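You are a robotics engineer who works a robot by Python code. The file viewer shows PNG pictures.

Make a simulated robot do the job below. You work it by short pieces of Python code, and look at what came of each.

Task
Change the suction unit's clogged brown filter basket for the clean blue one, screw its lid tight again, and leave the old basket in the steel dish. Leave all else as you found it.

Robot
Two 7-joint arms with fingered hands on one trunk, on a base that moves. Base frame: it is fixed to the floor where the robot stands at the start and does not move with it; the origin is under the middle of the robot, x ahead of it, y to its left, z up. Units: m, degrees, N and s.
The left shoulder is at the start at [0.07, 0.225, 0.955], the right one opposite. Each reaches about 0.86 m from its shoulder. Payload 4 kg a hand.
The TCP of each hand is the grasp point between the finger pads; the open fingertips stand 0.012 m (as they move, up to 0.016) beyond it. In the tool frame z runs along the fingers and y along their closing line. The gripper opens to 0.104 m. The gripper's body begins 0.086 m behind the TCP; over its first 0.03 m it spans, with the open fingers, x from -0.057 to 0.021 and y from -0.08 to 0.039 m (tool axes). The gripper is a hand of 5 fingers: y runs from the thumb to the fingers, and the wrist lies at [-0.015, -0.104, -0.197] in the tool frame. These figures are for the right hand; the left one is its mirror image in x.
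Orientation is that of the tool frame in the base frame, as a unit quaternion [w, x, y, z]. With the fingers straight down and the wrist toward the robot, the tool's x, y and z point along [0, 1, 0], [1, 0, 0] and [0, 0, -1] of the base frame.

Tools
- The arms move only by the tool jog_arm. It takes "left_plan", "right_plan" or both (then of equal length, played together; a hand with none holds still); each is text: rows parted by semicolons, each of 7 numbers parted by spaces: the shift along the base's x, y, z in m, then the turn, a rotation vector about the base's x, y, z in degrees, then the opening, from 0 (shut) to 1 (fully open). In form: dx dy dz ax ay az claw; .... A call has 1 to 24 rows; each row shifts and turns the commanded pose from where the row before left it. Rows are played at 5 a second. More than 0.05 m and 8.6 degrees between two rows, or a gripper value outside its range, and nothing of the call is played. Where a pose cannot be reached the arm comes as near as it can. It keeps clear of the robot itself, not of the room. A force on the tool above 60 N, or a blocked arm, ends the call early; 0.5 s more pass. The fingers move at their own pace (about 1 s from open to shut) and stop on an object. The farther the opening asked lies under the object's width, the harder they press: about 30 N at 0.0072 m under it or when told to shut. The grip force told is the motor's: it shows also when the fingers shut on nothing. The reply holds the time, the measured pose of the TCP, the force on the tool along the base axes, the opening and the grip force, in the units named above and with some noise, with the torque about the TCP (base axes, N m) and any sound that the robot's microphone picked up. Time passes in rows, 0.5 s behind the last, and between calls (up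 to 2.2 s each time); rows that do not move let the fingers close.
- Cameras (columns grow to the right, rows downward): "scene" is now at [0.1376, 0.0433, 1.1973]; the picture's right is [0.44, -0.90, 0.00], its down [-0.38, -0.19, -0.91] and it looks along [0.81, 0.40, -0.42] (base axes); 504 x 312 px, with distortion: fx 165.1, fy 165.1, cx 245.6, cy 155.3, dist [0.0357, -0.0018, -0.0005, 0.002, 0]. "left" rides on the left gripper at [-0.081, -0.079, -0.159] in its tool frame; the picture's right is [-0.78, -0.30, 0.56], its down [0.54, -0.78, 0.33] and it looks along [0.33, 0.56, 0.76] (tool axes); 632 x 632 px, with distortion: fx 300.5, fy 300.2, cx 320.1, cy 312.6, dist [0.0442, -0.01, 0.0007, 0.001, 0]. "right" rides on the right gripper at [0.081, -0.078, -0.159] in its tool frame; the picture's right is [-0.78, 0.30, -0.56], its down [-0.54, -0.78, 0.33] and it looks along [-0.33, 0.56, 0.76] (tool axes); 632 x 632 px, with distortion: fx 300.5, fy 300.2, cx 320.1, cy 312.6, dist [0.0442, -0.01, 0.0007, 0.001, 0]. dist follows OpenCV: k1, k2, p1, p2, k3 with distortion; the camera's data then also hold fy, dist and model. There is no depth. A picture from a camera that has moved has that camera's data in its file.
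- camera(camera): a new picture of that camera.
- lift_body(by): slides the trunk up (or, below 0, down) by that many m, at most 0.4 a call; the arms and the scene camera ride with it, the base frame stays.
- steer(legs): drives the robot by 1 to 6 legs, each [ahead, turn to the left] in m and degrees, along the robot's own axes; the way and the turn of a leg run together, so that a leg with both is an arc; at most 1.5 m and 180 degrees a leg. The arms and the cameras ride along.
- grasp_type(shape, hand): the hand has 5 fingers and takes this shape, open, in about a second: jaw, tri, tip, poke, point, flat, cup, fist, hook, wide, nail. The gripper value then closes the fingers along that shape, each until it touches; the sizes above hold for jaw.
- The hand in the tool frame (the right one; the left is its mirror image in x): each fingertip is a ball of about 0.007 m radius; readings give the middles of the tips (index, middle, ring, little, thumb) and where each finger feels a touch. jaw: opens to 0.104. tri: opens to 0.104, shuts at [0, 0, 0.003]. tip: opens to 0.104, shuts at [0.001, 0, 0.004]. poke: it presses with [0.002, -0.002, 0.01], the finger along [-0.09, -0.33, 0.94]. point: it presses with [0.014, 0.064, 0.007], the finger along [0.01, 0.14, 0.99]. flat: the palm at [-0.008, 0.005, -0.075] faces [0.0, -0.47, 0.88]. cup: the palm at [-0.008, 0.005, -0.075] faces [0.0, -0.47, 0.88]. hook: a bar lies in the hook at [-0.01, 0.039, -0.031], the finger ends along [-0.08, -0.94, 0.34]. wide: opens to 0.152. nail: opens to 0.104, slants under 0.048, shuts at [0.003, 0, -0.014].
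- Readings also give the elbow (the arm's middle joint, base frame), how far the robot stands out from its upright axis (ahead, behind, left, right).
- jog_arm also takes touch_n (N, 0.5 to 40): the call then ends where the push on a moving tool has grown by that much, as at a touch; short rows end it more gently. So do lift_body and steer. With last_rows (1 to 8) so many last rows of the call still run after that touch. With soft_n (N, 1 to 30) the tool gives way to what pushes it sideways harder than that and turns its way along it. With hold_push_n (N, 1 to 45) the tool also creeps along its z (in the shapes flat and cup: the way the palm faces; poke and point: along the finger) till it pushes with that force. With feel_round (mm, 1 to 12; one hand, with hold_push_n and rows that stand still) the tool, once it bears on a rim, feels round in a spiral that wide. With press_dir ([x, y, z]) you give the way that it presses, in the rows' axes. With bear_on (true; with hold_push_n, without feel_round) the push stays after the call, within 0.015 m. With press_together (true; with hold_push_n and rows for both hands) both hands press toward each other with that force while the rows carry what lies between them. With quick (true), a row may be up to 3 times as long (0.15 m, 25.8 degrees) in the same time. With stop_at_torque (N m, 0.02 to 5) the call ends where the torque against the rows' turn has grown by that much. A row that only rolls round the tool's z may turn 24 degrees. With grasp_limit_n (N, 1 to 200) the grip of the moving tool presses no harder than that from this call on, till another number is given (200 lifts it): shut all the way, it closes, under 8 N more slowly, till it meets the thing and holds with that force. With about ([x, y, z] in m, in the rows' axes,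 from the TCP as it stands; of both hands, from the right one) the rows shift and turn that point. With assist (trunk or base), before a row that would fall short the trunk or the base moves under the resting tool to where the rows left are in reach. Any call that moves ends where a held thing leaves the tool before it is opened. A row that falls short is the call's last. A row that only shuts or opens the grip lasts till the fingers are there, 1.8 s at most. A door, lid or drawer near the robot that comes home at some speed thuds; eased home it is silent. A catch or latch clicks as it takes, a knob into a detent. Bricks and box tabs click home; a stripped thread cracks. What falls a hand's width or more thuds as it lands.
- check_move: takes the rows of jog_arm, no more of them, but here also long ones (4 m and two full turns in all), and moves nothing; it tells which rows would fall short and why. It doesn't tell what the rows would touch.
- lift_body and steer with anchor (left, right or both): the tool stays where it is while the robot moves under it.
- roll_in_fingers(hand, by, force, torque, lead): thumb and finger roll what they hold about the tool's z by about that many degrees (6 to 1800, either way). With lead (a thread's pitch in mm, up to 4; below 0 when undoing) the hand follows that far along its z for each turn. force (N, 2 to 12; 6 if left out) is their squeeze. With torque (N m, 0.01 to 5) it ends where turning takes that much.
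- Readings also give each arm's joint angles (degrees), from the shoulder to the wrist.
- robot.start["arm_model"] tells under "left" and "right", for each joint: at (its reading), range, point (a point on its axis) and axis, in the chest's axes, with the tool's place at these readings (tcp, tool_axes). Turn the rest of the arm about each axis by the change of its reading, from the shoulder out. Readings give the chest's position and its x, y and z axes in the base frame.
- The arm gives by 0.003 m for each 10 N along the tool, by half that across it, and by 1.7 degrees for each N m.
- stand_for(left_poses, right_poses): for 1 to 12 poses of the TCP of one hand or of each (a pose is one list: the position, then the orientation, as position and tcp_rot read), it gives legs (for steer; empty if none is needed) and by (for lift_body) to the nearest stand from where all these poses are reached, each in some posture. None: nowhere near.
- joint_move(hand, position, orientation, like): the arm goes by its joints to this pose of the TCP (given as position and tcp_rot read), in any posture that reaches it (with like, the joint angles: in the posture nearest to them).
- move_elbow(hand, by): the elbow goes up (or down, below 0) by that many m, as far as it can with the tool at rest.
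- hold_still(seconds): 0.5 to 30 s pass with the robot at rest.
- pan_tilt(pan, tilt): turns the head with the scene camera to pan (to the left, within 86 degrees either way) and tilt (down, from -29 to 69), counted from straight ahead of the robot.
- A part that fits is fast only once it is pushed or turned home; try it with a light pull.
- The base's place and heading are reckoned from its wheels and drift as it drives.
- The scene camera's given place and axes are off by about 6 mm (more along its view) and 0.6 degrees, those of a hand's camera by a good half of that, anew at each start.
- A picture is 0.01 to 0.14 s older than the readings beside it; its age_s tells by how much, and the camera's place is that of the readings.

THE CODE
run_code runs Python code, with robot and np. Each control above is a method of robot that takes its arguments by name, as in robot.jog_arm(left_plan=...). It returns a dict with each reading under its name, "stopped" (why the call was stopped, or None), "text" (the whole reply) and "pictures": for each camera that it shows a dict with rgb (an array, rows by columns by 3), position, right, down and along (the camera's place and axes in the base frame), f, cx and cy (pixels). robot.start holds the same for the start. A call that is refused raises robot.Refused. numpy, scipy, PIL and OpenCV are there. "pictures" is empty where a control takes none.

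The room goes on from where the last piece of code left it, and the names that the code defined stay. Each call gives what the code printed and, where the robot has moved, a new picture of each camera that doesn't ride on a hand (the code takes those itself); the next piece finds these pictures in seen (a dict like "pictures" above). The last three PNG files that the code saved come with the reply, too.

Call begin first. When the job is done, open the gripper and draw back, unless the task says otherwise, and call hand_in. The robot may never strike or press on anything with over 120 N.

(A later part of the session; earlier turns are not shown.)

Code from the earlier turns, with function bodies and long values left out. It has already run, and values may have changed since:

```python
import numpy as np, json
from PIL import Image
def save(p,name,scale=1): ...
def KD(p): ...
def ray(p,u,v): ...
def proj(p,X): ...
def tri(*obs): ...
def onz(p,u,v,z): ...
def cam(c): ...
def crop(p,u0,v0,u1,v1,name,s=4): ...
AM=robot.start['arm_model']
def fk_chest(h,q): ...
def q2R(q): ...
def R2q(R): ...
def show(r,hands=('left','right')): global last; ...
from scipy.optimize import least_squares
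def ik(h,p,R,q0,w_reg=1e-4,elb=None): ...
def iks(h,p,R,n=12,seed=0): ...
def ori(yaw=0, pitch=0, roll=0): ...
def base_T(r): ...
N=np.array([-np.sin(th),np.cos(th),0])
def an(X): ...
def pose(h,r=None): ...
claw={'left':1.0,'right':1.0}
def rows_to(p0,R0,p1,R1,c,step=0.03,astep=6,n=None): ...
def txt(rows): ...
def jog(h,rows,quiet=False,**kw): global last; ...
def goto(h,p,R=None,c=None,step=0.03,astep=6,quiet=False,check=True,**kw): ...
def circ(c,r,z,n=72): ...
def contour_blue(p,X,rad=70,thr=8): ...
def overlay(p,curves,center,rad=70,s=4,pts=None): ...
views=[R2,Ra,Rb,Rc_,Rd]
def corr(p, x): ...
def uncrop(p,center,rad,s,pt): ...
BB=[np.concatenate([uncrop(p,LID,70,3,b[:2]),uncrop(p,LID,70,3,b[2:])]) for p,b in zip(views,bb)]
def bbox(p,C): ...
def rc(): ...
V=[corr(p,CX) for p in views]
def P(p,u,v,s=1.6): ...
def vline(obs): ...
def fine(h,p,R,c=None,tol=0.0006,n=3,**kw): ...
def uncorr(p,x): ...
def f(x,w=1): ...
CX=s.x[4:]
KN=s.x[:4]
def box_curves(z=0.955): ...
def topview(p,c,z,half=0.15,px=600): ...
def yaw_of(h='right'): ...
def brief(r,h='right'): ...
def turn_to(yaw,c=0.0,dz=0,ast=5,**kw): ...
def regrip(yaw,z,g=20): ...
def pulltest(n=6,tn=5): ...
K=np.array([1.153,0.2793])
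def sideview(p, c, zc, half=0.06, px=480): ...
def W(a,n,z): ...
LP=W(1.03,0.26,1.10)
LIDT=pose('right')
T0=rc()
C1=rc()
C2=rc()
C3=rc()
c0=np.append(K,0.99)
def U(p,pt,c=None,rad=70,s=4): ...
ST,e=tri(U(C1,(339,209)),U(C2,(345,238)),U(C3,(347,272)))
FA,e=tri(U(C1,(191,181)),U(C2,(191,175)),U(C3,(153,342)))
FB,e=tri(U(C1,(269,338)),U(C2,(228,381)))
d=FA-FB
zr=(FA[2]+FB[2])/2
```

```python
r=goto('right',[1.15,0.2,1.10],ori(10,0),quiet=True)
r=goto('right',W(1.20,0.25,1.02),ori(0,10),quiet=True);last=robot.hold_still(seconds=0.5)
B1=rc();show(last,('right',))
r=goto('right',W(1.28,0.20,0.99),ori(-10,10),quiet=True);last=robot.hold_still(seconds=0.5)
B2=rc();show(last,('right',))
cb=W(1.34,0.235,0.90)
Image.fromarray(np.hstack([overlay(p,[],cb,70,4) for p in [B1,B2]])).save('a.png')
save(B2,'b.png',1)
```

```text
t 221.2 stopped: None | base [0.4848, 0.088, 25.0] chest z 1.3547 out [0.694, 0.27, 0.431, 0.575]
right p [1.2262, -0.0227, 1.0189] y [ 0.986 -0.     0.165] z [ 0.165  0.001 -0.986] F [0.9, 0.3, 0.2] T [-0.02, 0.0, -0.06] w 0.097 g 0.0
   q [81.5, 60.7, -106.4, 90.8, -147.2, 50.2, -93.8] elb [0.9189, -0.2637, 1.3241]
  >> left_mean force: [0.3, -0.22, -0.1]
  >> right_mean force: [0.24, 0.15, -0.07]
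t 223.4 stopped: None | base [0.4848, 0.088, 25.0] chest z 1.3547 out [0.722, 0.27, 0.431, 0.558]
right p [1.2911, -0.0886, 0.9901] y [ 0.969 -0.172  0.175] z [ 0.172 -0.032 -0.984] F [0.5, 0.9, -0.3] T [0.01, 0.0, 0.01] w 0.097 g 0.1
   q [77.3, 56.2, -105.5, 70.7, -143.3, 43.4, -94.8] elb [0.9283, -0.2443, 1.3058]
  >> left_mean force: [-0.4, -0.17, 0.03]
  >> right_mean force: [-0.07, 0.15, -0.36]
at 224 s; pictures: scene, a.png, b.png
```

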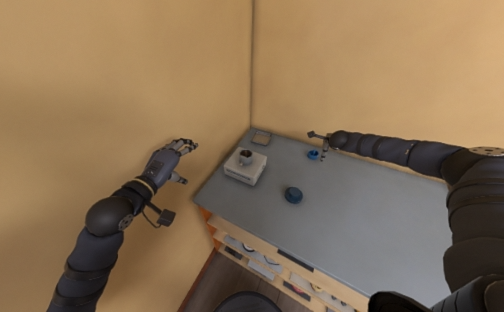

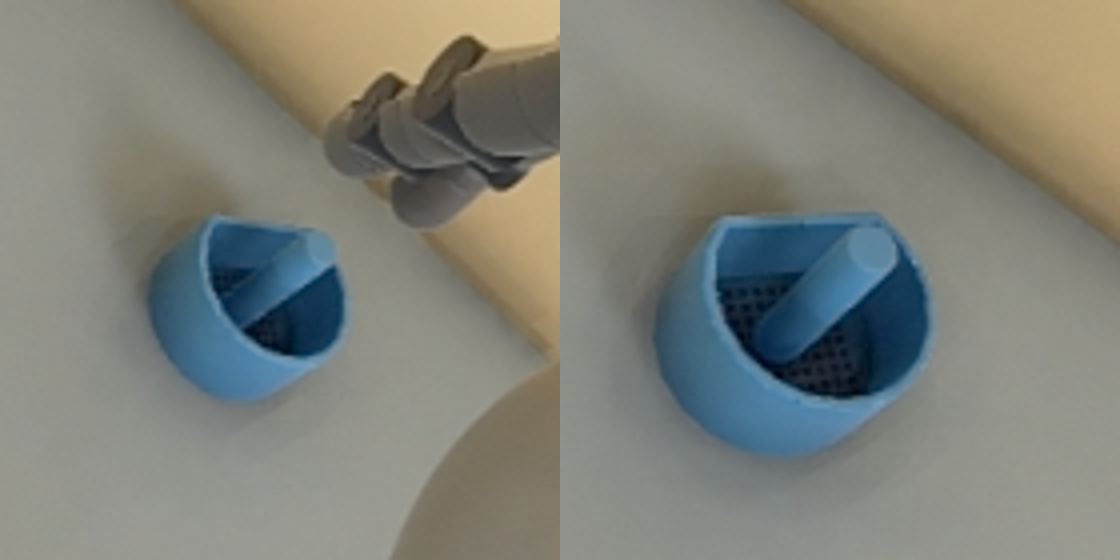

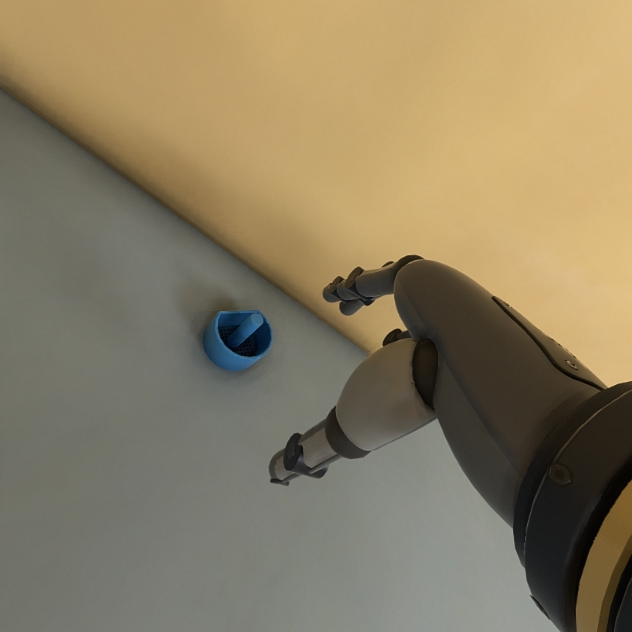

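```python
BS,e=tri(U(B1,(314,248),cb),U(B2,(311,249),cb));print('blue stem top',BS,an(BS),e)
BA,e=tri(U(B1,(213,216),cb),U(B2,(160,215),cb));print('flat corner',BA,e)
BBc=onz(*U(B2,(319,213),cb),BA[2]);d=BBc-BA;print(BBc,np.linalg.norm(d),np.degrees(np.arctan2(d[1],d[0])))
Image.fromarray(np.hstack([topview(p,BS,BA[2],0.045,540) for p in [B1,B2]])).save('a.png')
Image.fromarray(np.hstack([topview(p,W(1.33,0.56,0),0.898,0.12,600) for p in [V[4],C3,T0]])).save('b.png')
```

```text
blue stem top [ 1.3504 -0.0611  0.9278] [1.3304 0.2396 0.9278] [0.0012, 0.0012]
flat corner [ 1.3534 -0.0334  0.9127] [0.0004, 0.0004]
[ 1.3716 -0.0676  0.9127] 0.038708067161725035 -61.954464844746056
at 224 s; pictures: a.png, b.png
```

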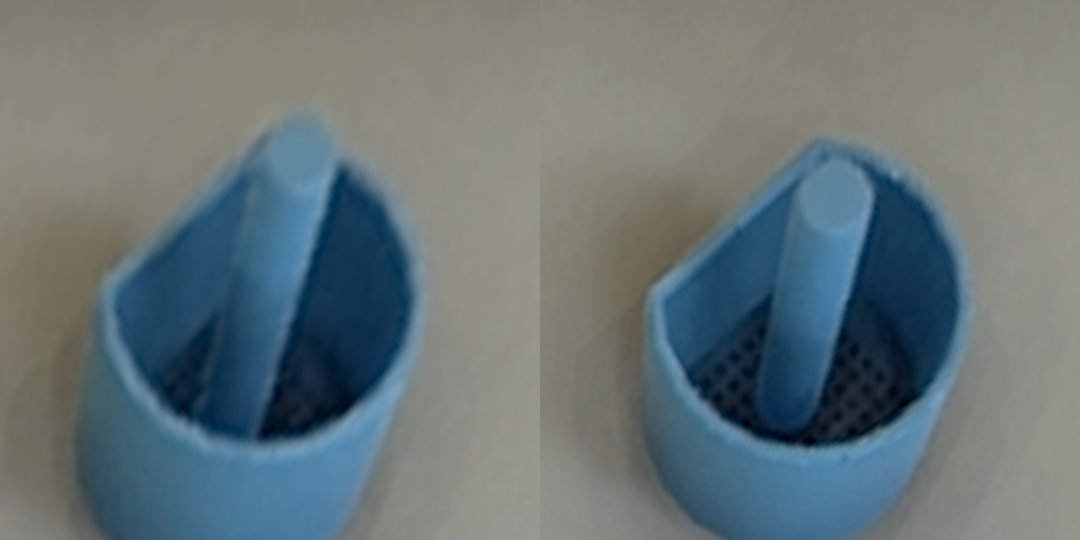

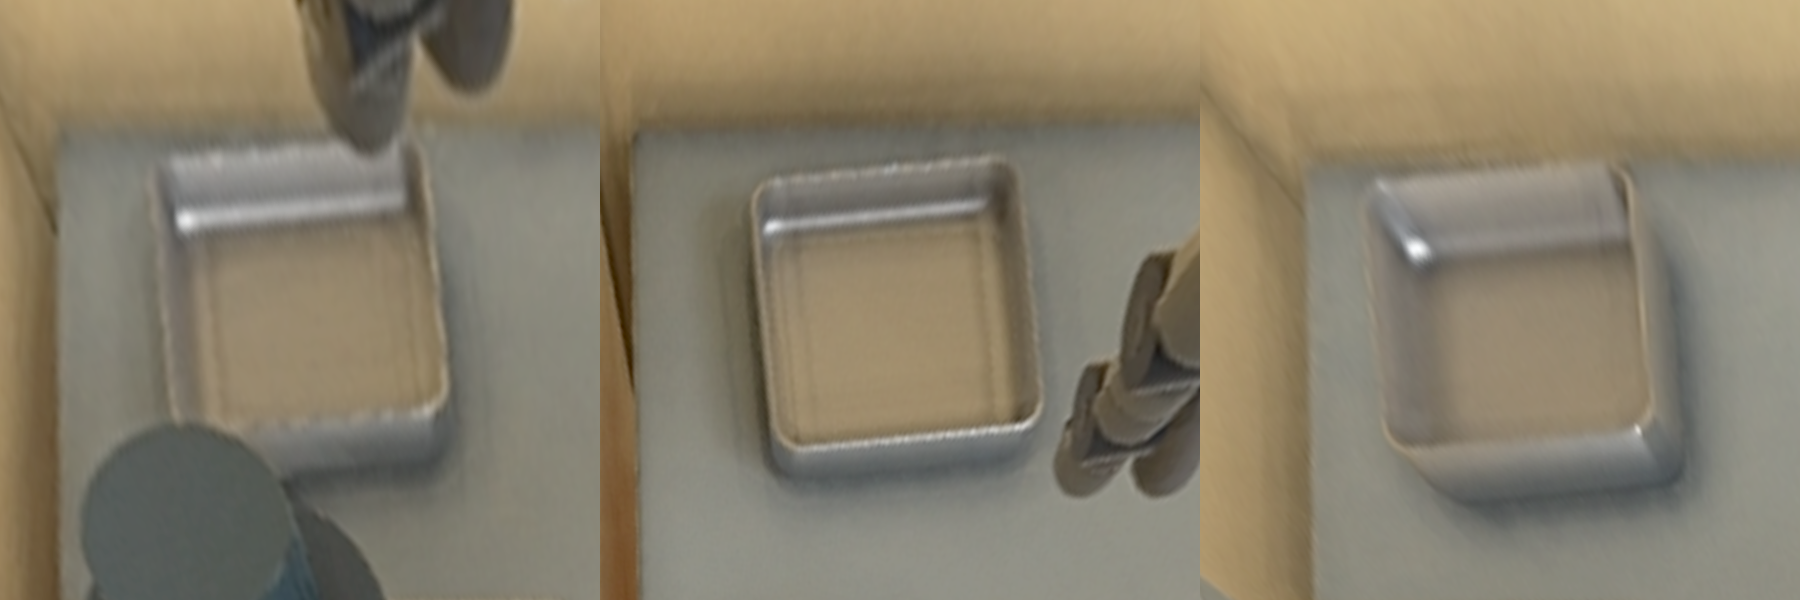

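```python
r=goto('right',W(1.12,0.25,1.13),ori(10,0),quiet=True)
r=robot.steer(legs=[[-0.16,0]]);show(r)
c,Rc=base_T(r)
for pz in [[0.15,0.30,-0.76],[0.2,0.30,-0.72]]:
    s=iks('left',pz,ori(0,0),n=10);s.sort(key=lambda a:abs(a[0][1]-10))
    for q,el in s[:3]: print(pz,q.round(0),el)
tp=c+Rc@np.array([0.15,0.32,-0.76]);tR=Rc@ori(-60,-10)
print(robot.check_move(left_plan=txt(rows_to(*pose('left'),tp,tR,1,n=6)))['text'])
print([ (q.round(0),el) for q,el in iks('left',[0.15,0.32,-0.76],ori(-60,-10),n=10)])
```

```text
t 229.6 stopped: None | base [0.3334, 0.0217, 24.9] chest z 1.353 out [0.634, 0.27, 0.431, 0.599]
left p [0.7464, 0.3234, 1.1824] y [ 0.702 -0.067  0.709] z [ 0.706 -0.068 -0.705] F [-0.6, 0.2, 0.2] T [0.01, -0.02, 0.04] w 0.1037 g 0.0
   q [6.5, 25.3, -14.4, 136.2, 25.5, -49.1, 7.6] elb [0.2954, 0.4026, 1.0586]
right p [0.9969, -0.0778, 1.1315] y [0.985 0.17  0.003] z [ 0.002  0.006 -1.   ] F [-0.2, 0.4, 0.3] T [0.0, -0.04, 0.01] w 0.097 g 0.1
   q [96.9, 69.7, -102.9, 107.7, -122.2, 62.7, -117.2] elb [0.7414, -0.372, 1.3643]
[0.15, 0.3, -0.76] [-31.  20. -18.  61.  51.  12. -25.] [-0.0743  0.3335 -0.2769]
[0.15, 0.3, -0.76] [ -27.   28.  -35.   61. -101.  -20.  141.] [-0.0495  0.3696 -0.2722]
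[0.15, 0.3, -0.76] [  17.  -14.  131.   62.   26.  -67. -145.] [ 0.1506  0.1613 -0.3142]
[0.2, 0.3, -0.72] [-33.  22. -14.  75. -55.  -7.  80.] [-0.0812  0.3436 -0.269 ]
[0.2, 0.3, -0.72] [-26.  35. -37.  75. 113.  21. -68.] [-0.0357  0.4052 -0.2561]
[0.2, 0.3, -0.72] [  27.  -18.  132.   75.   21.  -70. -140.] [ 0.2     0.1368 -0.2908]
every row is in reach
left fingertips at the last pose, as now bent (base frame): [[0.379, 0.336, 0.579], [0.39, 0.35, 0.577], [0.401, 0.363, 0.581], [0.41, 0.375, 0.6], [0.289, 0.407, 0.6]]
[(array([  18.,   44., -114.,   60.,   74.,   19.,  -29.]), array([ 0.14  ,  0.4393, -0.2417])), (array([  19.,  -10.,  115.,   60.,  -10.,  -71., -167.]), array([ 0.1664,  0.1861, -0.3137])), (array([-21.,  31., -25.,  60., -88.,  26.,  73.]), array([-0.0165,  0.3898, -0.2731])), (array([ -17.,   -1.,   38.,   60., -135.,   58.,   55.]), array([-0.0142,  0.2319, -0.3196])), (array([ 31.,   1., 146.,  60., 148.,  64.,  -4.]), array([ 0.2251,  0.2402, -0.2914])), (array([   2.,   45.,  -82.,   60., -163.,  -10., -171.]), array([ 0.0833,  0.4449, -0.2464])), (array([   2.,   45.,  -82.,   60., -163.,  -10., -171.]), array([ 0.0833,  0.4449, -0.2464])), (array([ -23.,   27.,  -16.,   60.,   85.,  -31., -107.]), array([-0.0278,  0.3711, -0.2799])), (array([ -24.,   17.,    3.,   60.,   70.,  -41., -111.]), array([-0.041 ,  0.323 , -0.2955]))]
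at 231 s; pictures: scene
```

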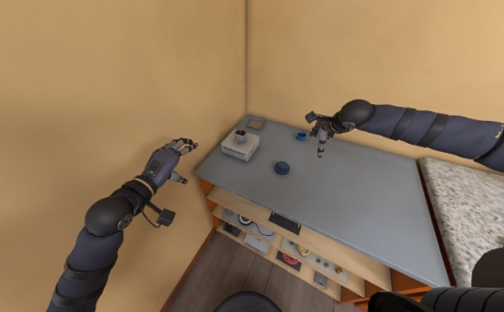

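```python
rows=rows_to(*pose('left'),tp,tR,1,n=24)
for k in range(3):
    r=jog('left',rows[8*k:8*k+8],touch_n=15)
    print('   elbow room',an(np.array(r['left_elbow'])),'hand',an(np.array(r['left_position'])))
    if r['stopped'] or an(np.array(r['left_elbow']))[1]>0.58:break
```

```text
t 243.4 stopped: None | base [0.3335, 0.0218, 24.9] chest z 1.3533 out [0.636, 0.27, 0.556, 0.598]
left p [0.6096, 0.3387, 0.9854] y [ 0.854 -0.255  0.453] z [ 0.451 -0.068 -0.89 ] F [0.2, 0.0, 0.1] T [0.02, 0.03, -0.04] w 0.1037 g 0.0
   q [-24.9, 50.2, -13.9, 130.3, 35.7, -22.3, -4.2] elb [0.1337, 0.4535, 1.1499]
  >> left joints allow a turn about the tool's z of: [20.0, -50.0]
   elbow room [0.0299 0.4719 1.1499] hand [0.5194 0.4653 0.9854]
t 253.5 stopped: None | base [0.3335, 0.0218, 24.9] chest z 1.3533 out [0.637, 0.27, 0.584, 0.598]
left p [0.4731, 0.356, 0.7885] y [ 0.89  -0.432  0.146] z [ 0.156 -0.012 -0.988] F [-0.1, -0.4, -0.8] T [-0.04, -0.03, 0.01] w 0.1037 g 0.0
   q [-19.8, 60.3, -42.3, 105.1, 38.7, -3.8, -14.0] elb [0.1435, 0.4904, 1.185]
  >> left joints allow a turn about the tool's z of: [0.0, -60.0]
   elbow room [0.0313 0.51   1.185 ] hand [0.3825 0.452  0.7885]
t 263.7 stopped: None | base [0.3335, 0.0218, 24.9] chest z 1.3532 out [0.637, 0.27, 0.51, 0.598]
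left p [0.3346, 0.3747, 0.5928] y [ 0.806 -0.567 -0.171] z [-0.138  0.101 -0.985] F [-0.7, 0.5, 0.3] T [-0.01, 0.02, 0.02] w 0.1037 g 0.0
   q [5.2, 45.4, -88.7, 60.2, 40.6, 11.4, -11.3] elb [0.2309, 0.4629, 1.1105]
  >> left joints allow a turn about the tool's z of: [250.0, -80.0]
   elbow room [0.1226 0.5026 1.1105] hand [0.2433 0.4395 0.5928]
at 264 s; pictures: scene
```

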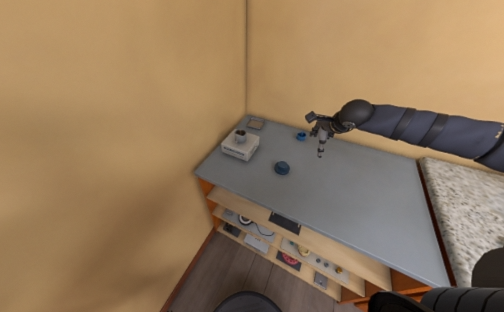

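```python
r=robot.move_elbow(hand='left',by=-0.04);show(r,('left',))
c,Rc=base_T(r)
print(Rc.T@(np.array(r['left_elbow'])-c))
r=goto('left',c+Rc@np.array([0.08,0.32,-0.80]),Rc@ori(-50,-15))
c,Rc=base_T(last)
print(Rc.T@(np.array(last['left_elbow'])-c))
```

```text
t 268.4 stopped: None | base [0.3335, 0.0218, 24.9] chest z 1.353 out [0.636, 0.27, 0.472, 0.599]
left p [0.335, 0.3737, 0.594] y [ 0.806 -0.567 -0.171] z [-0.138  0.101 -0.985] F [-0.3, -0.2, 0.0] T [0.0, 0.02, 0.0] w 0.1037 g 0.0
   q [-20.6, 32.8, -28.2, 60.2, -84.0, 23.7, 72.7] elb [0.157, 0.3767, 1.0812]
[-0.0124  0.3969 -0.272 ]
t 269.5 stopped: None | base [0.3335, 0.0218, 24.9] chest z 1.353 out [0.636, 0.27, 0.424, 0.599]
left p [0.274, 0.3432, 0.552] y [ 0.873 -0.411 -0.264] z [-0.239  0.114 -0.964] F [0.6, -1.0, -0.2] T [0.01, -0.06, 0.0] w 0.1037 g 0.0
   q [-23.1, 23.9, -22.6, 48.4, -77.5, 17.9, 62.9] elb [0.1592, 0.3237, 1.0652]
  >> left joints allow a turn about the tool's z of: [90.0, -50.0]
[-0.0327  0.3477 -0.2879]
at 270 s; pictures: scene
```

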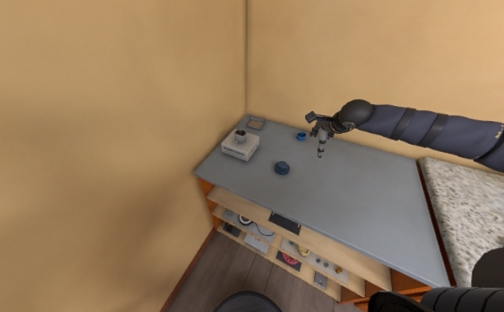

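```python
print('max reach',[ (q4,round(np.linalg.norm(fk_chest('right',[0,0,0,q4,0,0,0])[2][5]-np.array(AM['right']['point'][1])),4)) for q4 in [2,10,20,30,40,120,144]])
r=robot.steer(legs=[[0,1.5],[0.275,0],[0,8]]);show(r)
x,y,hd=r['robot x, y, heading'];print(an(np.array([x,y,0])),hd+12.8)
r=robot.lift_body(by=-0.08,anchor='right');show(r)
DISH=W(1.329,0.561,0)
path=[(np.append(K,1.06),ori(22)),(np.append(K,1.008),ori(22)),(np.append(K,1.08),ori(22)),(DISH+[0,0,1.08],ori(22)),(DISH+[0,0,0.92],ori(22))]
def checkpath(path,h='right'):
    p0,R0=pose(h);rows=[]
    for p,R in path:
        rows+=rows_to(p0,R0,p,R,claw[h],n=1);p0,R0=np.array(p),R
    print(robot.check_move(**{h+'_plan':txt(rows)})['text'].split('\nright fingertips')[0])
checkpath(path)
last=robot.pan_tilt(pan=-10,tilt=35)
```

```text
max reach [(2, np.float64(0.6406)), (10, np.float64(0.641)), (20, np.float64(0.6372)), (30, np.float64(0.6285)), (40, np.float64(0.6151)), (120, np.float64(0.355)), (144, np.float64(0.2365))]
t 274.9 stopped: None | base [0.5801, 0.1453, 33.7] chest z 1.353 out [0.637, 0.27, 0.425, 0.598]
left p [0.4727, 0.4522, 0.5521] y [ 0.924 -0.274 -0.266] z [-0.256  0.074 -0.964] F [0.4, 0.2, 0.9] T [0.01, -0.01, 0.02] w 0.1037 g 0.0
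   q [-23.0, 24.0, -22.7, 48.5, -77.6, 17.9, 63.1] elb [0.3605, 0.4174, 1.0659]
right p [1.2545, 0.1495, 1.1322] y [0.948 0.32  0.002] z [ 0.001  0.004 -1.   ] F [0.8, -0.6, 0.1] T [-0.05, 0.03, 0.0] w 0.097 g 0.1
   q [96.9, 69.8, -102.8, 107.7, -122.2, 62.6, -117.3] elb [1.0418, -0.1849, 1.3677]
[0.5335 0.2702 0.    ] 46.5
t 276.6 stopped: None | base [0.5801, 0.1453, 33.7] chest z 1.2753 out [0.636, 0.27, 0.421, 0.597]
left p [0.4717, 0.4515, 0.4735] y [ 0.924 -0.274 -0.266] z [-0.256  0.074 -0.964] F [-0.4, -0.9, -1.0] T [0.0, -0.02, -0.03] w 0.1037 g 0.0
   q [-22.7, 23.4, -22.1, 47.4, -77.2, 18.3, 61.8] elb [0.3618, 0.4142, 0.9869]
right p [1.2546, 0.1495, 1.1316] y [0.948 0.32  0.004] z [ 0.002  0.006 -1.   ] F [0.6, -0.2, -0.9] T [0.0, 0.01, 0.01] w 0.097 g 0.0
   q [104.7, 69.6, -98.4, 107.1, -113.7, 71.4, -123.4] elb [1.039, -0.1857, 1.3077]
every row is in reach
at 278 s; pictures: scene
```

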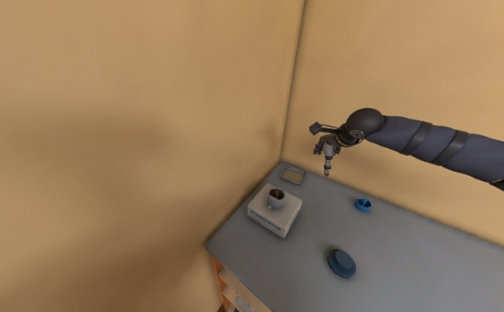

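```python
r=goto('right',[1.13,0.22,1.06],ori(35,10),quiet=True);last=robot.hold_still(seconds=0.5)
D1=rc();show(last,('right',))
r=goto('right',[K[0]+0.01,K[1],1.05],ori(65,0),quiet=True);last=robot.hold_still(seconds=0.5)
D2=rc();show(last,('right',))
r=goto('right',[K[0]+0.01,K[1],1.05],ori(10,0),quiet=True);last=robot.hold_still(seconds=0.5)
D3=rc();show(last,('right',))
Image.fromarray(np.hstack([overlay(p,[circ(ST,0.006,ST[2],12),circ(K,0.028,1.0015,36)],c0,70,4) for p in [D1,D2,D3]])).save('a.png')
```

```text
t 282.1 stopped: None | base [0.5801, 0.1453, 33.7] chest z 1.2754 out [0.572, 0.27, 0.42, 0.592]
right p [1.1291, 0.2213, 1.0631] y [0.809 0.563 0.171] z [ 0.138  0.101 -0.985] F [-0.5, 0.1, 0.2] T [-0.01, 0.0, -0.01] w 0.097 g 0.0
   q [92.7, 68.4, -101.1, 132.0, -140.5, 65.2, -104.1] elb [1.0463, -0.1773, 1.2792]
  >> left_mean force: [-0.22, -0.04, 0.33]
  >> right_mean force: [-0.25, -0.29, 0.45]
t 284.6 stopped: None | base [0.5801, 0.1453, 33.7] chest z 1.2751 out [0.634, 0.27, 0.421, 0.567]
right p [1.1621, 0.2793, 1.0475] y [0.422 0.907 0.001] z [ 0.006 -0.001 -1.   ] F [-0.1, 0.0, 0.5] T [0.03, -0.02, -0.02] w 0.097 g 0.0
   q [97.7, 57.6, -105.4, 107.4, -104.1, 45.6, -154.9] elb [1.0757, -0.1206, 1.3005]
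  >> left_mean force: [-0.14, 0.14, -0.07]
  >> right_mean force: [-0.12, 0.14, 0.11]
t 287.8 stopped: None | base [0.5801, 0.1453, 33.7] chest z 1.2735 out [0.629, 0.27, 0.424, 0.52]
right p [1.1632, 0.2788, 1.0501] y [0.984 0.176 0.001] z [ 0.002 -0.001 -1.   ] F [0.2, 0.1, -0.5] T [-0.01, -0.04, 0.0] w 0.097 g 0.1
   q [97.8, 46.2, -104.7, 112.0, -126.0, 80.9, -84.8] elb [1.0876, -0.0606, 1.301]
  >> left_mean force: [0.0, 0.11, -0.18]
  >> right_mean force: [-0.07, -0.17, -0.07]
at 288 s; pictures: scene, a.png
```

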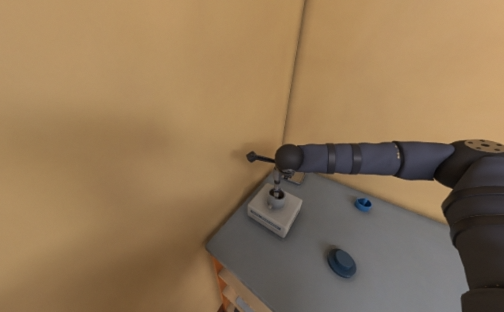

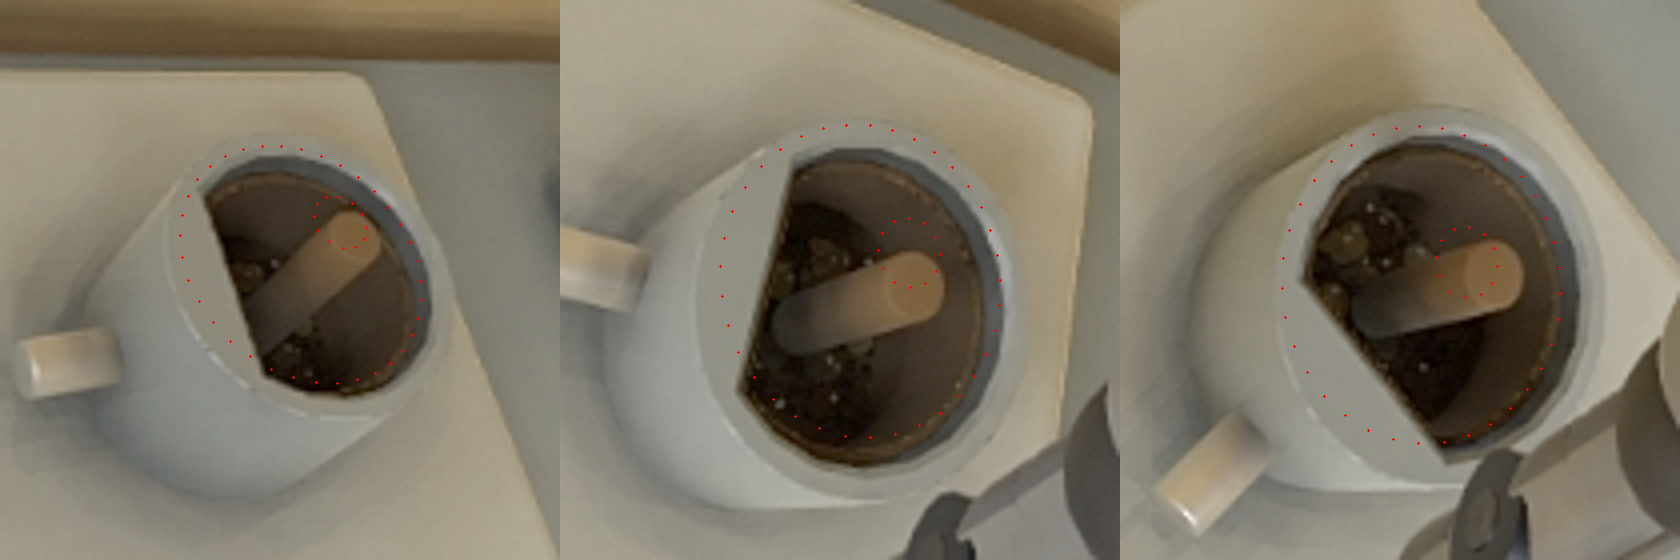

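```python
obs=[] # (raw pic, uv, point index)
def add(p,pt,i,c=None,rad=70,s=4):
    _,u,v=U(p,pt,c,rad,s);obs.append((uncorr(p,CX),np.array([u,v]),i))
for p,pt in zip([C1,C2,C3],[(339,209),(345,238),(347,272)]):add(p,pt,0)
for p,pt in zip([C1,C2,C3],[(191,181),(191,175),(153,342)]):add(p,pt,1)
for p,pt in zip([C1,C2],[(269,338),(228,381)]):add(p,pt,2)
for p,pt in zip([D1,D2,D3],[(354,236),(355,286),(373,275)]):add(p,pt,3)
for p,pt in zip([D1,D2,D3],[(202,193),(233,158),(182,278)]):add(p,pt,4)
for p,pt in zip([D1,D2,D3],[(262,375),(179,391),(328,463)]):add(p,pt,5)
def f(x):
    cx=x[:6];X=x[6:24].reshape(6,3);kn=x[24:28]
    e=[(proj(corr(p,cx),X[i])[0]-uv)/0.8 for p,uv,i in obs]
    e+=[(bbox(corr(p,cx),circ(kn[:2],kn[3],kn[2],180))-b)/1.0 for p,b in zip(views[1:],BB[1:])]
    e+=[(X[:3,2]-X[3:,2])/0.001,(X[0,:2]-kn[:2])/0.001]
    return np.concatenate(e+[cx[:3]/0.003,cx[3:]/0.006])
s=least_squares(f,np.concatenate([CX,ST,FA,FB,ST,FA,FB,KN]),x_scale=0.001)
print(s.x[:6]);X=s.x[6:24].reshape(6,3);print(X,s.x[24:]);print((s.fun[:2*len(obs)]*.8).round(1))
CX=s.x[:6].copy();ST2,FA2,FB2=X[3:]
d=FA2-FB2;flat_dir=np.degrees(np.arctan2(d[1],d[0]));nrm=np.array([-d[1],d[0]])/np.linalg.norm(d[:2])
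K2=((FA2+FB2)/2)[:2]-nrm*0.0198;print('flat dir',flat_dir,'centre from flat',K2,np.linalg.norm(d))
fine('right',[ST2[0],ST2[1],1.04],ori(22),0.35)
print(last['right_fingertips'])
E1=rc()
Image.fromarray(overlay(E1,[circ(ST2,0.006,ST2[2],12),circ(K2,0.028,FA2[2],36),np.array(last['right_fingertips'])@pose('right')[1].T+pose('right')[0]],np.append(K2,1.01),100,4)).save('a.png')
```

```text
[-0.003   0.0015  0.0014  0.0025  0.0028 -0.0022]
[[1.1532 0.2801 1.0182]
 [1.1376 0.3036 1.0026]
 [1.1286 0.2643 1.0036]
 [1.1541 0.2754 1.0186]
 [1.1384 0.2995 1.0033]
 [1.1292 0.2599 1.004 ]] [1.1527 0.2795 1.0339 0.0236]
[ 0.3 -0.2 -0.8  0.   0.6 -0.2 -0.4 -0.  -0.9 -0.7  1.2 -0.4  0.6 -0.3
 -0.5  0.   0.6  0.8  0.3 -0.5 -0.6  0.1  0.3  0.5  0.7  0.3 -1.1  0.2
  1.   0.6  0.1 -0.3 -0.9  0.1]
flat dir 76.8402972723422 centre from flat [1.1531 0.2752] 0.04062819522741883
t 292.2 stopped: None | base [0.5801, 0.1453, 33.7] chest z 1.2735 out [0.61, 0.27, 0.424, 0.539]
right p [1.1541, 0.2743, 1.0406] y [0.93  0.368 0.002] z [ 0.001  0.002 -1.   ] F [0.3, -0.2, 0.0] T [-0.02, -0.01, 0.0] w 0.0373 g 0.0
   q [97.2, 50.5, -105.4, 115.2, -127.7, 73.0, -94.4] elb [1.0833, -0.0831, 1.2965]
  >> right joints allow a turn about the tool's z of: [300.0, -50.0]
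[[0.0092, 0.0246, 0.0039], [-0.0091, 0.0268, 0.0036], [-0.0253, -0.0078, -0.0555], [-0.0365, -0.0073, -0.062], [-0.0003, -0.0258, 0.0028]]
at 292 s; pictures: scene, a.png
```

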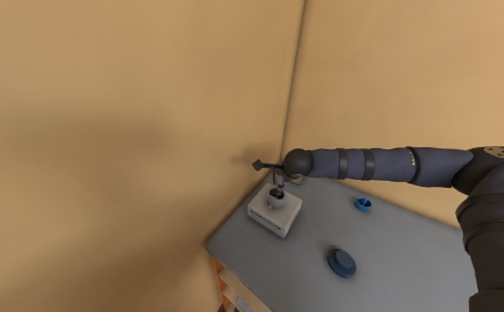

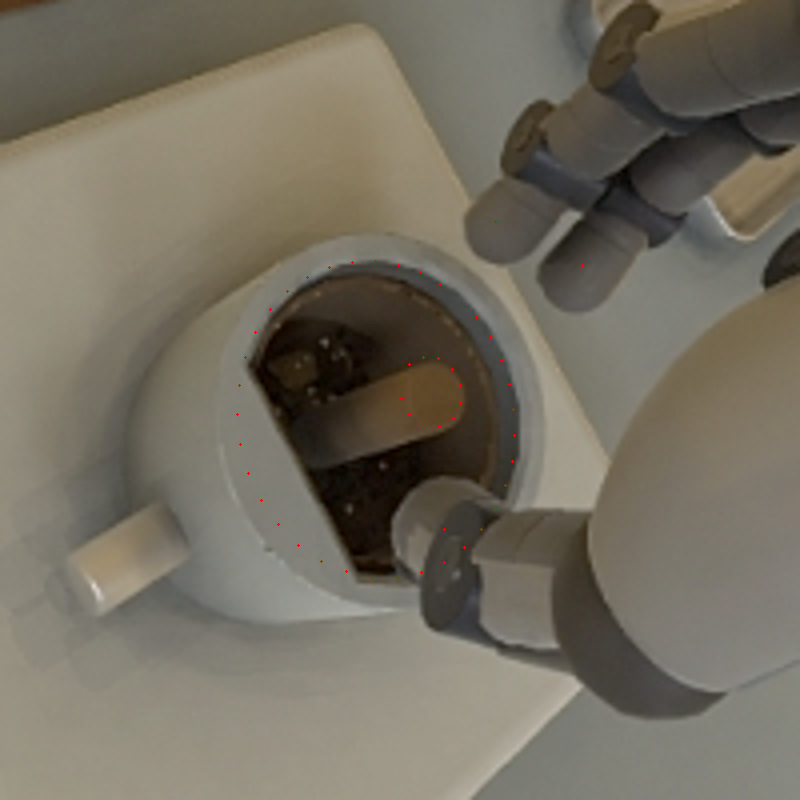

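```python
K=np.array([1.1537,0.275])
r=goto('right',[K[0],K[1],1.0155],ori(22),0.28,step=0.005,touch_n=3)
r=jog('right',[[0,0,0,0,0,0,0.0]],grasp_limit_n=8,quiet=True)
r=robot.hold_still(seconds=0.6);show(r,('right',));print(r['right_fingertips'])
E2=rc()
Image.fromarray(overlay(E2,[circ(ST2,0.006,ST2[2],12),circ(K2,0.028,FA2[2],36)],np.append(K2,1.01),100,4)).save('a.png')
```

```text
t 294.2 stopped: stopped in row 6 (right hand): the force on the tool changed by as much as was asked; the commanded pose now lies on the row's line, as far along as the tool got | base [0.5801, 0.1453, 33.7] chest z 1.2735 out [0.608, 0.27, 0.424, 0.538]
right p [1.1555, 0.274, 1.0173] y [ 0.927  0.375 -0.002] z [-0.001 -0.002 -1.   ] F [0.4, 0.4, -0.6] T [-0.01, 0.01, 0.04] w 0.0279 g 0.0
   q [94.4, 50.2, -106.4, 114.5, -130.8, 71.1, -93.3] elb [1.088, -0.0813, 1.2856]
  >> right joints allow a turn about the tool's z of: [300.0, -50.0]
  >> stopped in row 6 (right hand): the force on the tool changed by as much as was asked; the commanded pose now lies on the row's line, as far along as the tool got
t 296.3 stopped: None | base [0.5801, 0.1453, 33.7] chest z 1.2735 out [0.597, 0.27, 0.424, 0.537]
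right p [1.154, 0.2746, 1.0175] y [0.927 0.375 0.   ] z [ 0.  0. -1.] F [-1.2, 0.0, 0.1] T [-0.01, 0.01, 0.02] w 0.0011 g 8.0
   q [94.4, 50.2, -106.4, 114.5, -130.9, 71.1, -93.2] elb [1.088, -0.0813, 1.2856]
  >> left_mean force: [0.21, 0.4, 0.19]
  >> right_mean force: [-1.96, 0.25, 0.55]
  >> right_touch: [[0.0049, 0.0044, 0.0037], [-0.0045, 0.0038, 0.0035], -, -, [-0.0007, -0.0056, 0.0026]]
[[0.0104, 0.005, 0.004], [-0.0092, 0.008, 0.0026], [-0.0242, -0.0071, -0.062], [-0.0358, -0.0064, -0.0684], [-0.0011, -0.0098, 0.0028]]
at 296 s; pictures: scene, a.png
```

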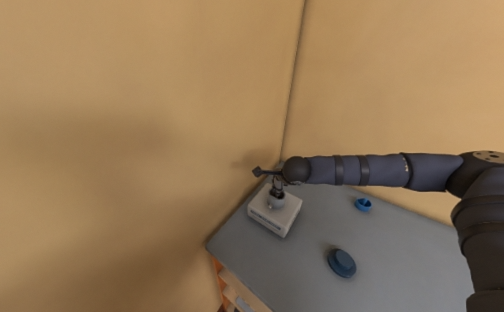

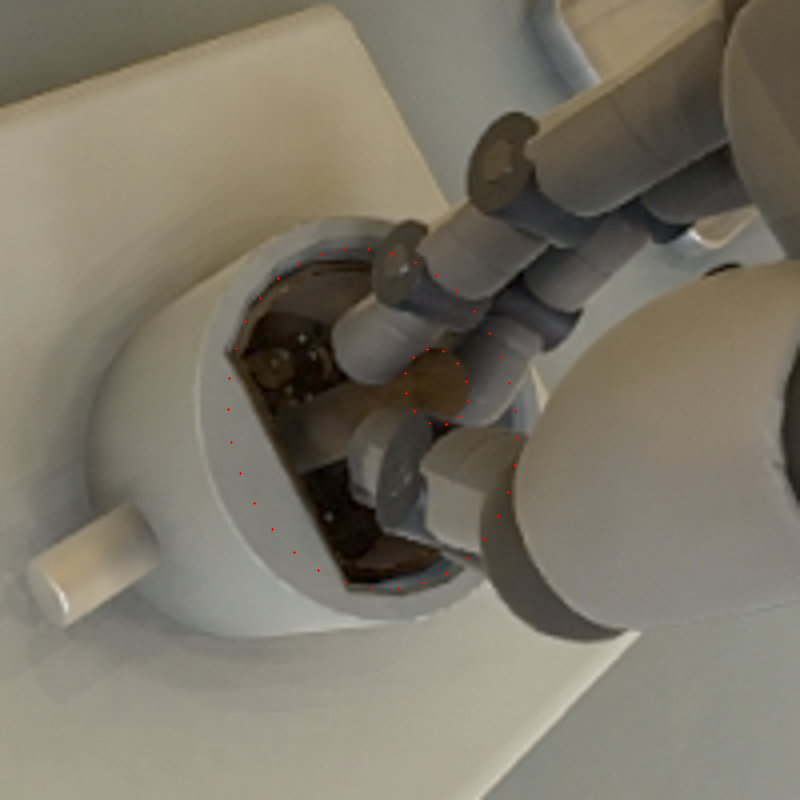

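```python
OLDGRIP=pose('right')
r=jog('right',[[0,0,0.003,0,0,0,0.0]]*6,touch_n=5)
E3=rc()
if not r['stopped']:
    r=jog('right',[[0,0,0.004,0,0,0,0.0]]*12,touch_n=5)
E4=rc()
Image.fromarray(np.hstack([overlay(p,[],np.array(p['position'])+ (OLDGRIP[0]-np.array(E2['position']))-[0,0,0.015],100,4) for p in [E3,E4]])).save('a.png')
```

```text
t 297.9 stopped: None | base [0.5801, 0.1453, 33.7] chest z 1.2735 out [0.598, 0.27, 0.424, 0.538]
right p [1.1543, 0.2744, 1.0358] y [0.927 0.375 0.   ] z [ 0.  0. -1.] F [-0.2, -0.6, -0.8] T [0.0, 0.02, 0.01] w 0.0009 g 7.6
   q [96.3, 50.5, -105.2, 115.0, -128.4, 72.5, -94.6] elb [1.0855, -0.083, 1.2931]
  >> right_touch: [[0.005, 0.0036, 0.0044], [-0.0046, 0.0051, 0.0031], -, -, [-0.0003, -0.0037, 0.0026]]
  >> right joints allow a turn about the tool's z of: [300.0, -50.0]
t 300.9 stopped: None | base [0.5801, 0.1453, 33.7] chest z 1.2735 out [0.597, 0.27, 0.424, 0.539]
right p [1.1543, 0.2746, 1.0848] y [0.927 0.375 0.   ] z [ 0.  0. -1.] F [0.5, 0.2, 0.4] T [-0.03, -0.02, 0.02] w 0.0 g 7.4
   q [101.0, 51.1, -101.9, 115.5, -121.9, 76.2, -98.4] elb [1.0815, -0.0853, 1.3104]
  >> right_touch: [[0.0063, 0.0035, 0.0042], [-0.0039, 0.0054, 0.0048], -, -, [0.0009, -0.0042, 0.0043]]
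  >> right joints allow a turn about the tool's z of: [300.0, -50.0]
at 301 s; pictures: scene, a.png
```

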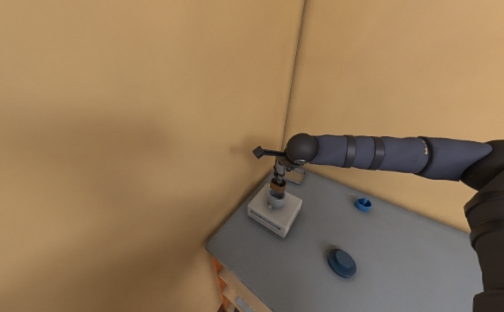

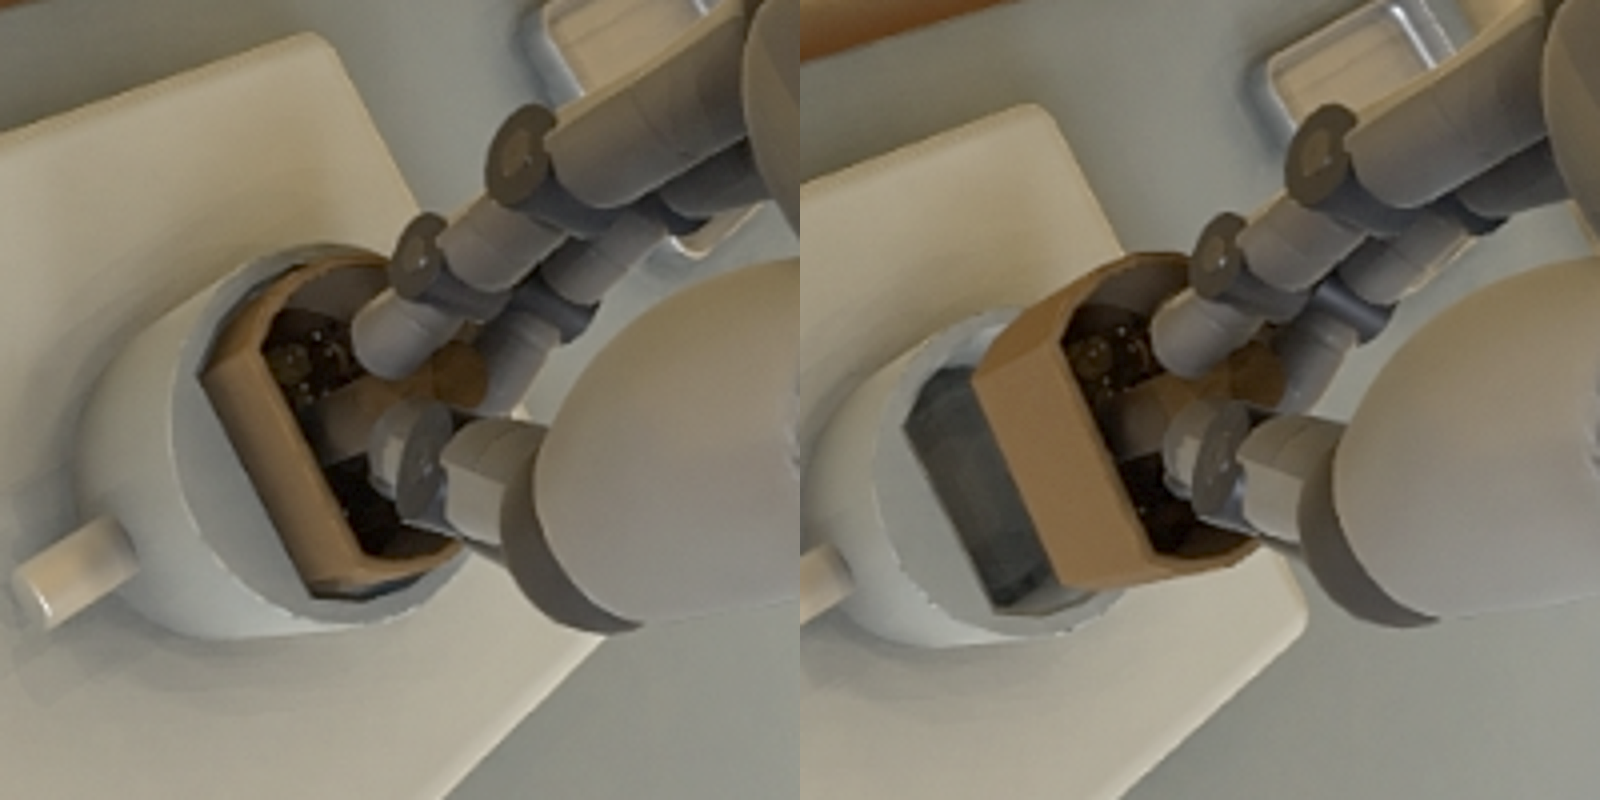

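```python
DISH=W(1.329,0.561,0)+[0.001,-0.005,0]
r=goto('right',DISH+[0,0,1.07],ori(22),0.0,step=0.015,quiet=True)
r=goto('right',DISH+[0,0,1.0],ori(22),0.0,step=0.012)
E5=rc()
Image.fromarray(np.hstack([topview(p,DISH,0.898,0.1,600) for p in [E4,E5]])).save('a.png')
save(E5,'b.png',1.5)
```

```text
t 307.1 stopped: None | base [0.5801, 0.1453, 33.7] chest z 1.273 out [0.804, 0.27, 0.425, 0.472]
right p [1.4211, 0.2464, 1.0018] y [0.927 0.375 0.   ] z [ 0.  0. -1.] F [0.0, -0.3, 0.1] T [0.01, -0.01, 0.0] w 0.0 g 8.4
   q [86.1, 36.4, -98.3, 46.2, -102.3, 46.4, -150.5] elb [1.0965, -0.0032, 1.2493]
  >> right_touch: [[0.0047, 0.0038, 0.0053], [-0.0062, 0.0048, 0.0053], -, -, [0.0, -0.0039, 0.0039]]
  >> right joints allow a turn about the tool's z of: [50.0, -10.0]
at 307 s; pictures: scene, a.png, b.png
```

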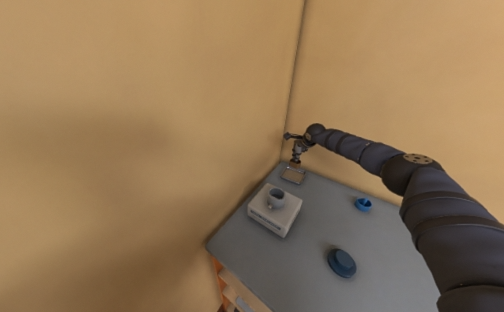

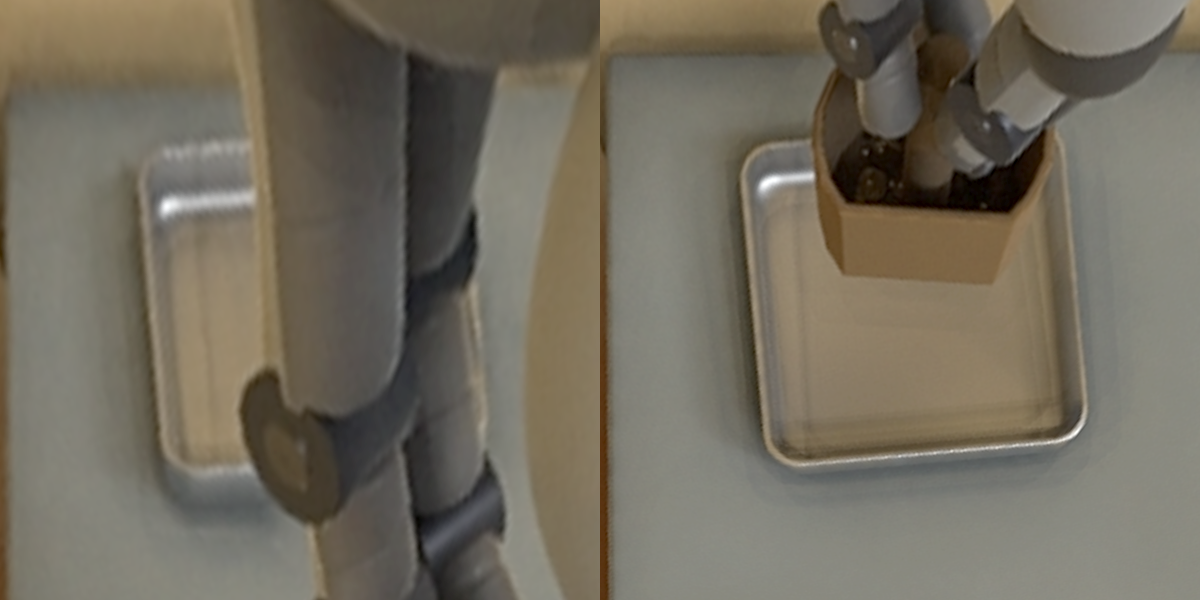

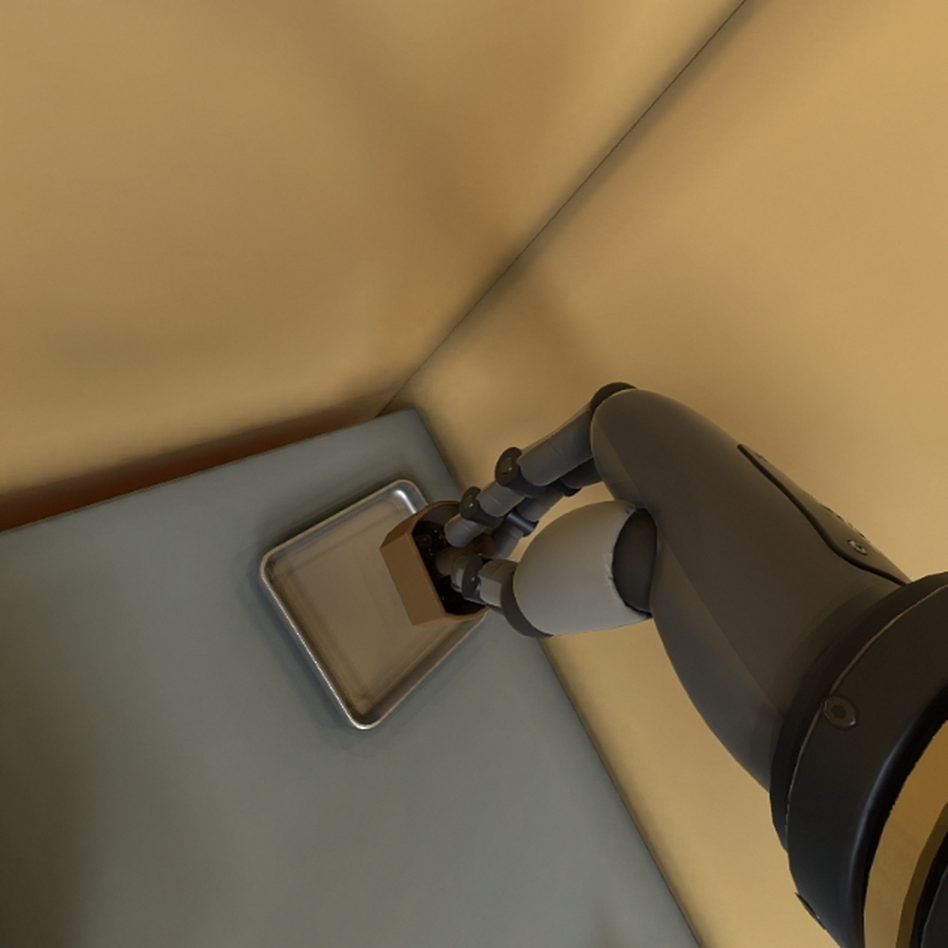

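```python
DISH=DISH-0.003*N
r=goto('right',DISH+[0,0,0.95],ori(22),0.0,step=0.01,quiet=True)
r=jog('right',[[0,0,-0.0015,0,0,0,0]]*20,touch_n=2)
r=robot.hold_still(seconds=0.6);show(r,('right',))
save(rc(),'b.png',1.5)
```

```text
t 312.4 stopped: stopped in row 15 (right hand): the force on the tool changed by as much as was asked; the commanded pose now lies on the row's line, as far along as the tool got | base [0.5801, 0.1453, 33.7] chest z 1.273 out [0.802, 0.27, 0.425, 0.455]
right p [1.4204, 0.2456, 0.9313] y [0.927 0.375 0.   ] z [ 0.  0. -1.] F [0.3, -0.6, 0.4] T [0.01, 0.01, -0.01] w 0.0 g 8.0
   q [78.9, 33.2, -98.1, 39.8, -102.2, 39.4, -151.8] elb [1.0886, 0.0118, 1.214]
  >> right_touch: [[0.0042, 0.004, 0.0052], [-0.0054, 0.0036, 0.0053], -, -, [-0.0008, -0.0056, 0.003]]
  >> right joints allow a turn about the tool's z of: [50.0, -10.0]
  >> stopped in row 15 (right hand): the force on the tool changed by as much as was asked; the commanded pose now lies on the row's line, as far along as the tool got
t 313.0 stopped: None | base [0.5801, 0.1453, 33.7] chest z 1.273 out [0.802, 0.27, 0.425, 0.455]
right p [1.4204, 0.2456, 0.9313] y [0.927 0.375 0.   ] z [ 0.  0. -1.] F [-0.1, 0.2, 1.2] T [0.03, -0.02, 0.01] w 0.0 g 7.9
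   q [78.9, 33.2, -98.1, 39.8, -102.2, 39.4, -151.8] elb [1.0886, 0.0118, 1.214]
  >> left_mean force: [0.03, -0.16, -0.72]
  >> right_mean force: [-0.02, -0.31, 0.9]
  >> right_touch: [[0.0045, 0.0036, 0.0056], [-0.006, 0.0038, 0.0055], -, -, [-0.0007, -0.005, 0.0032]]
at 313 s; pictures: scene, b.png
```

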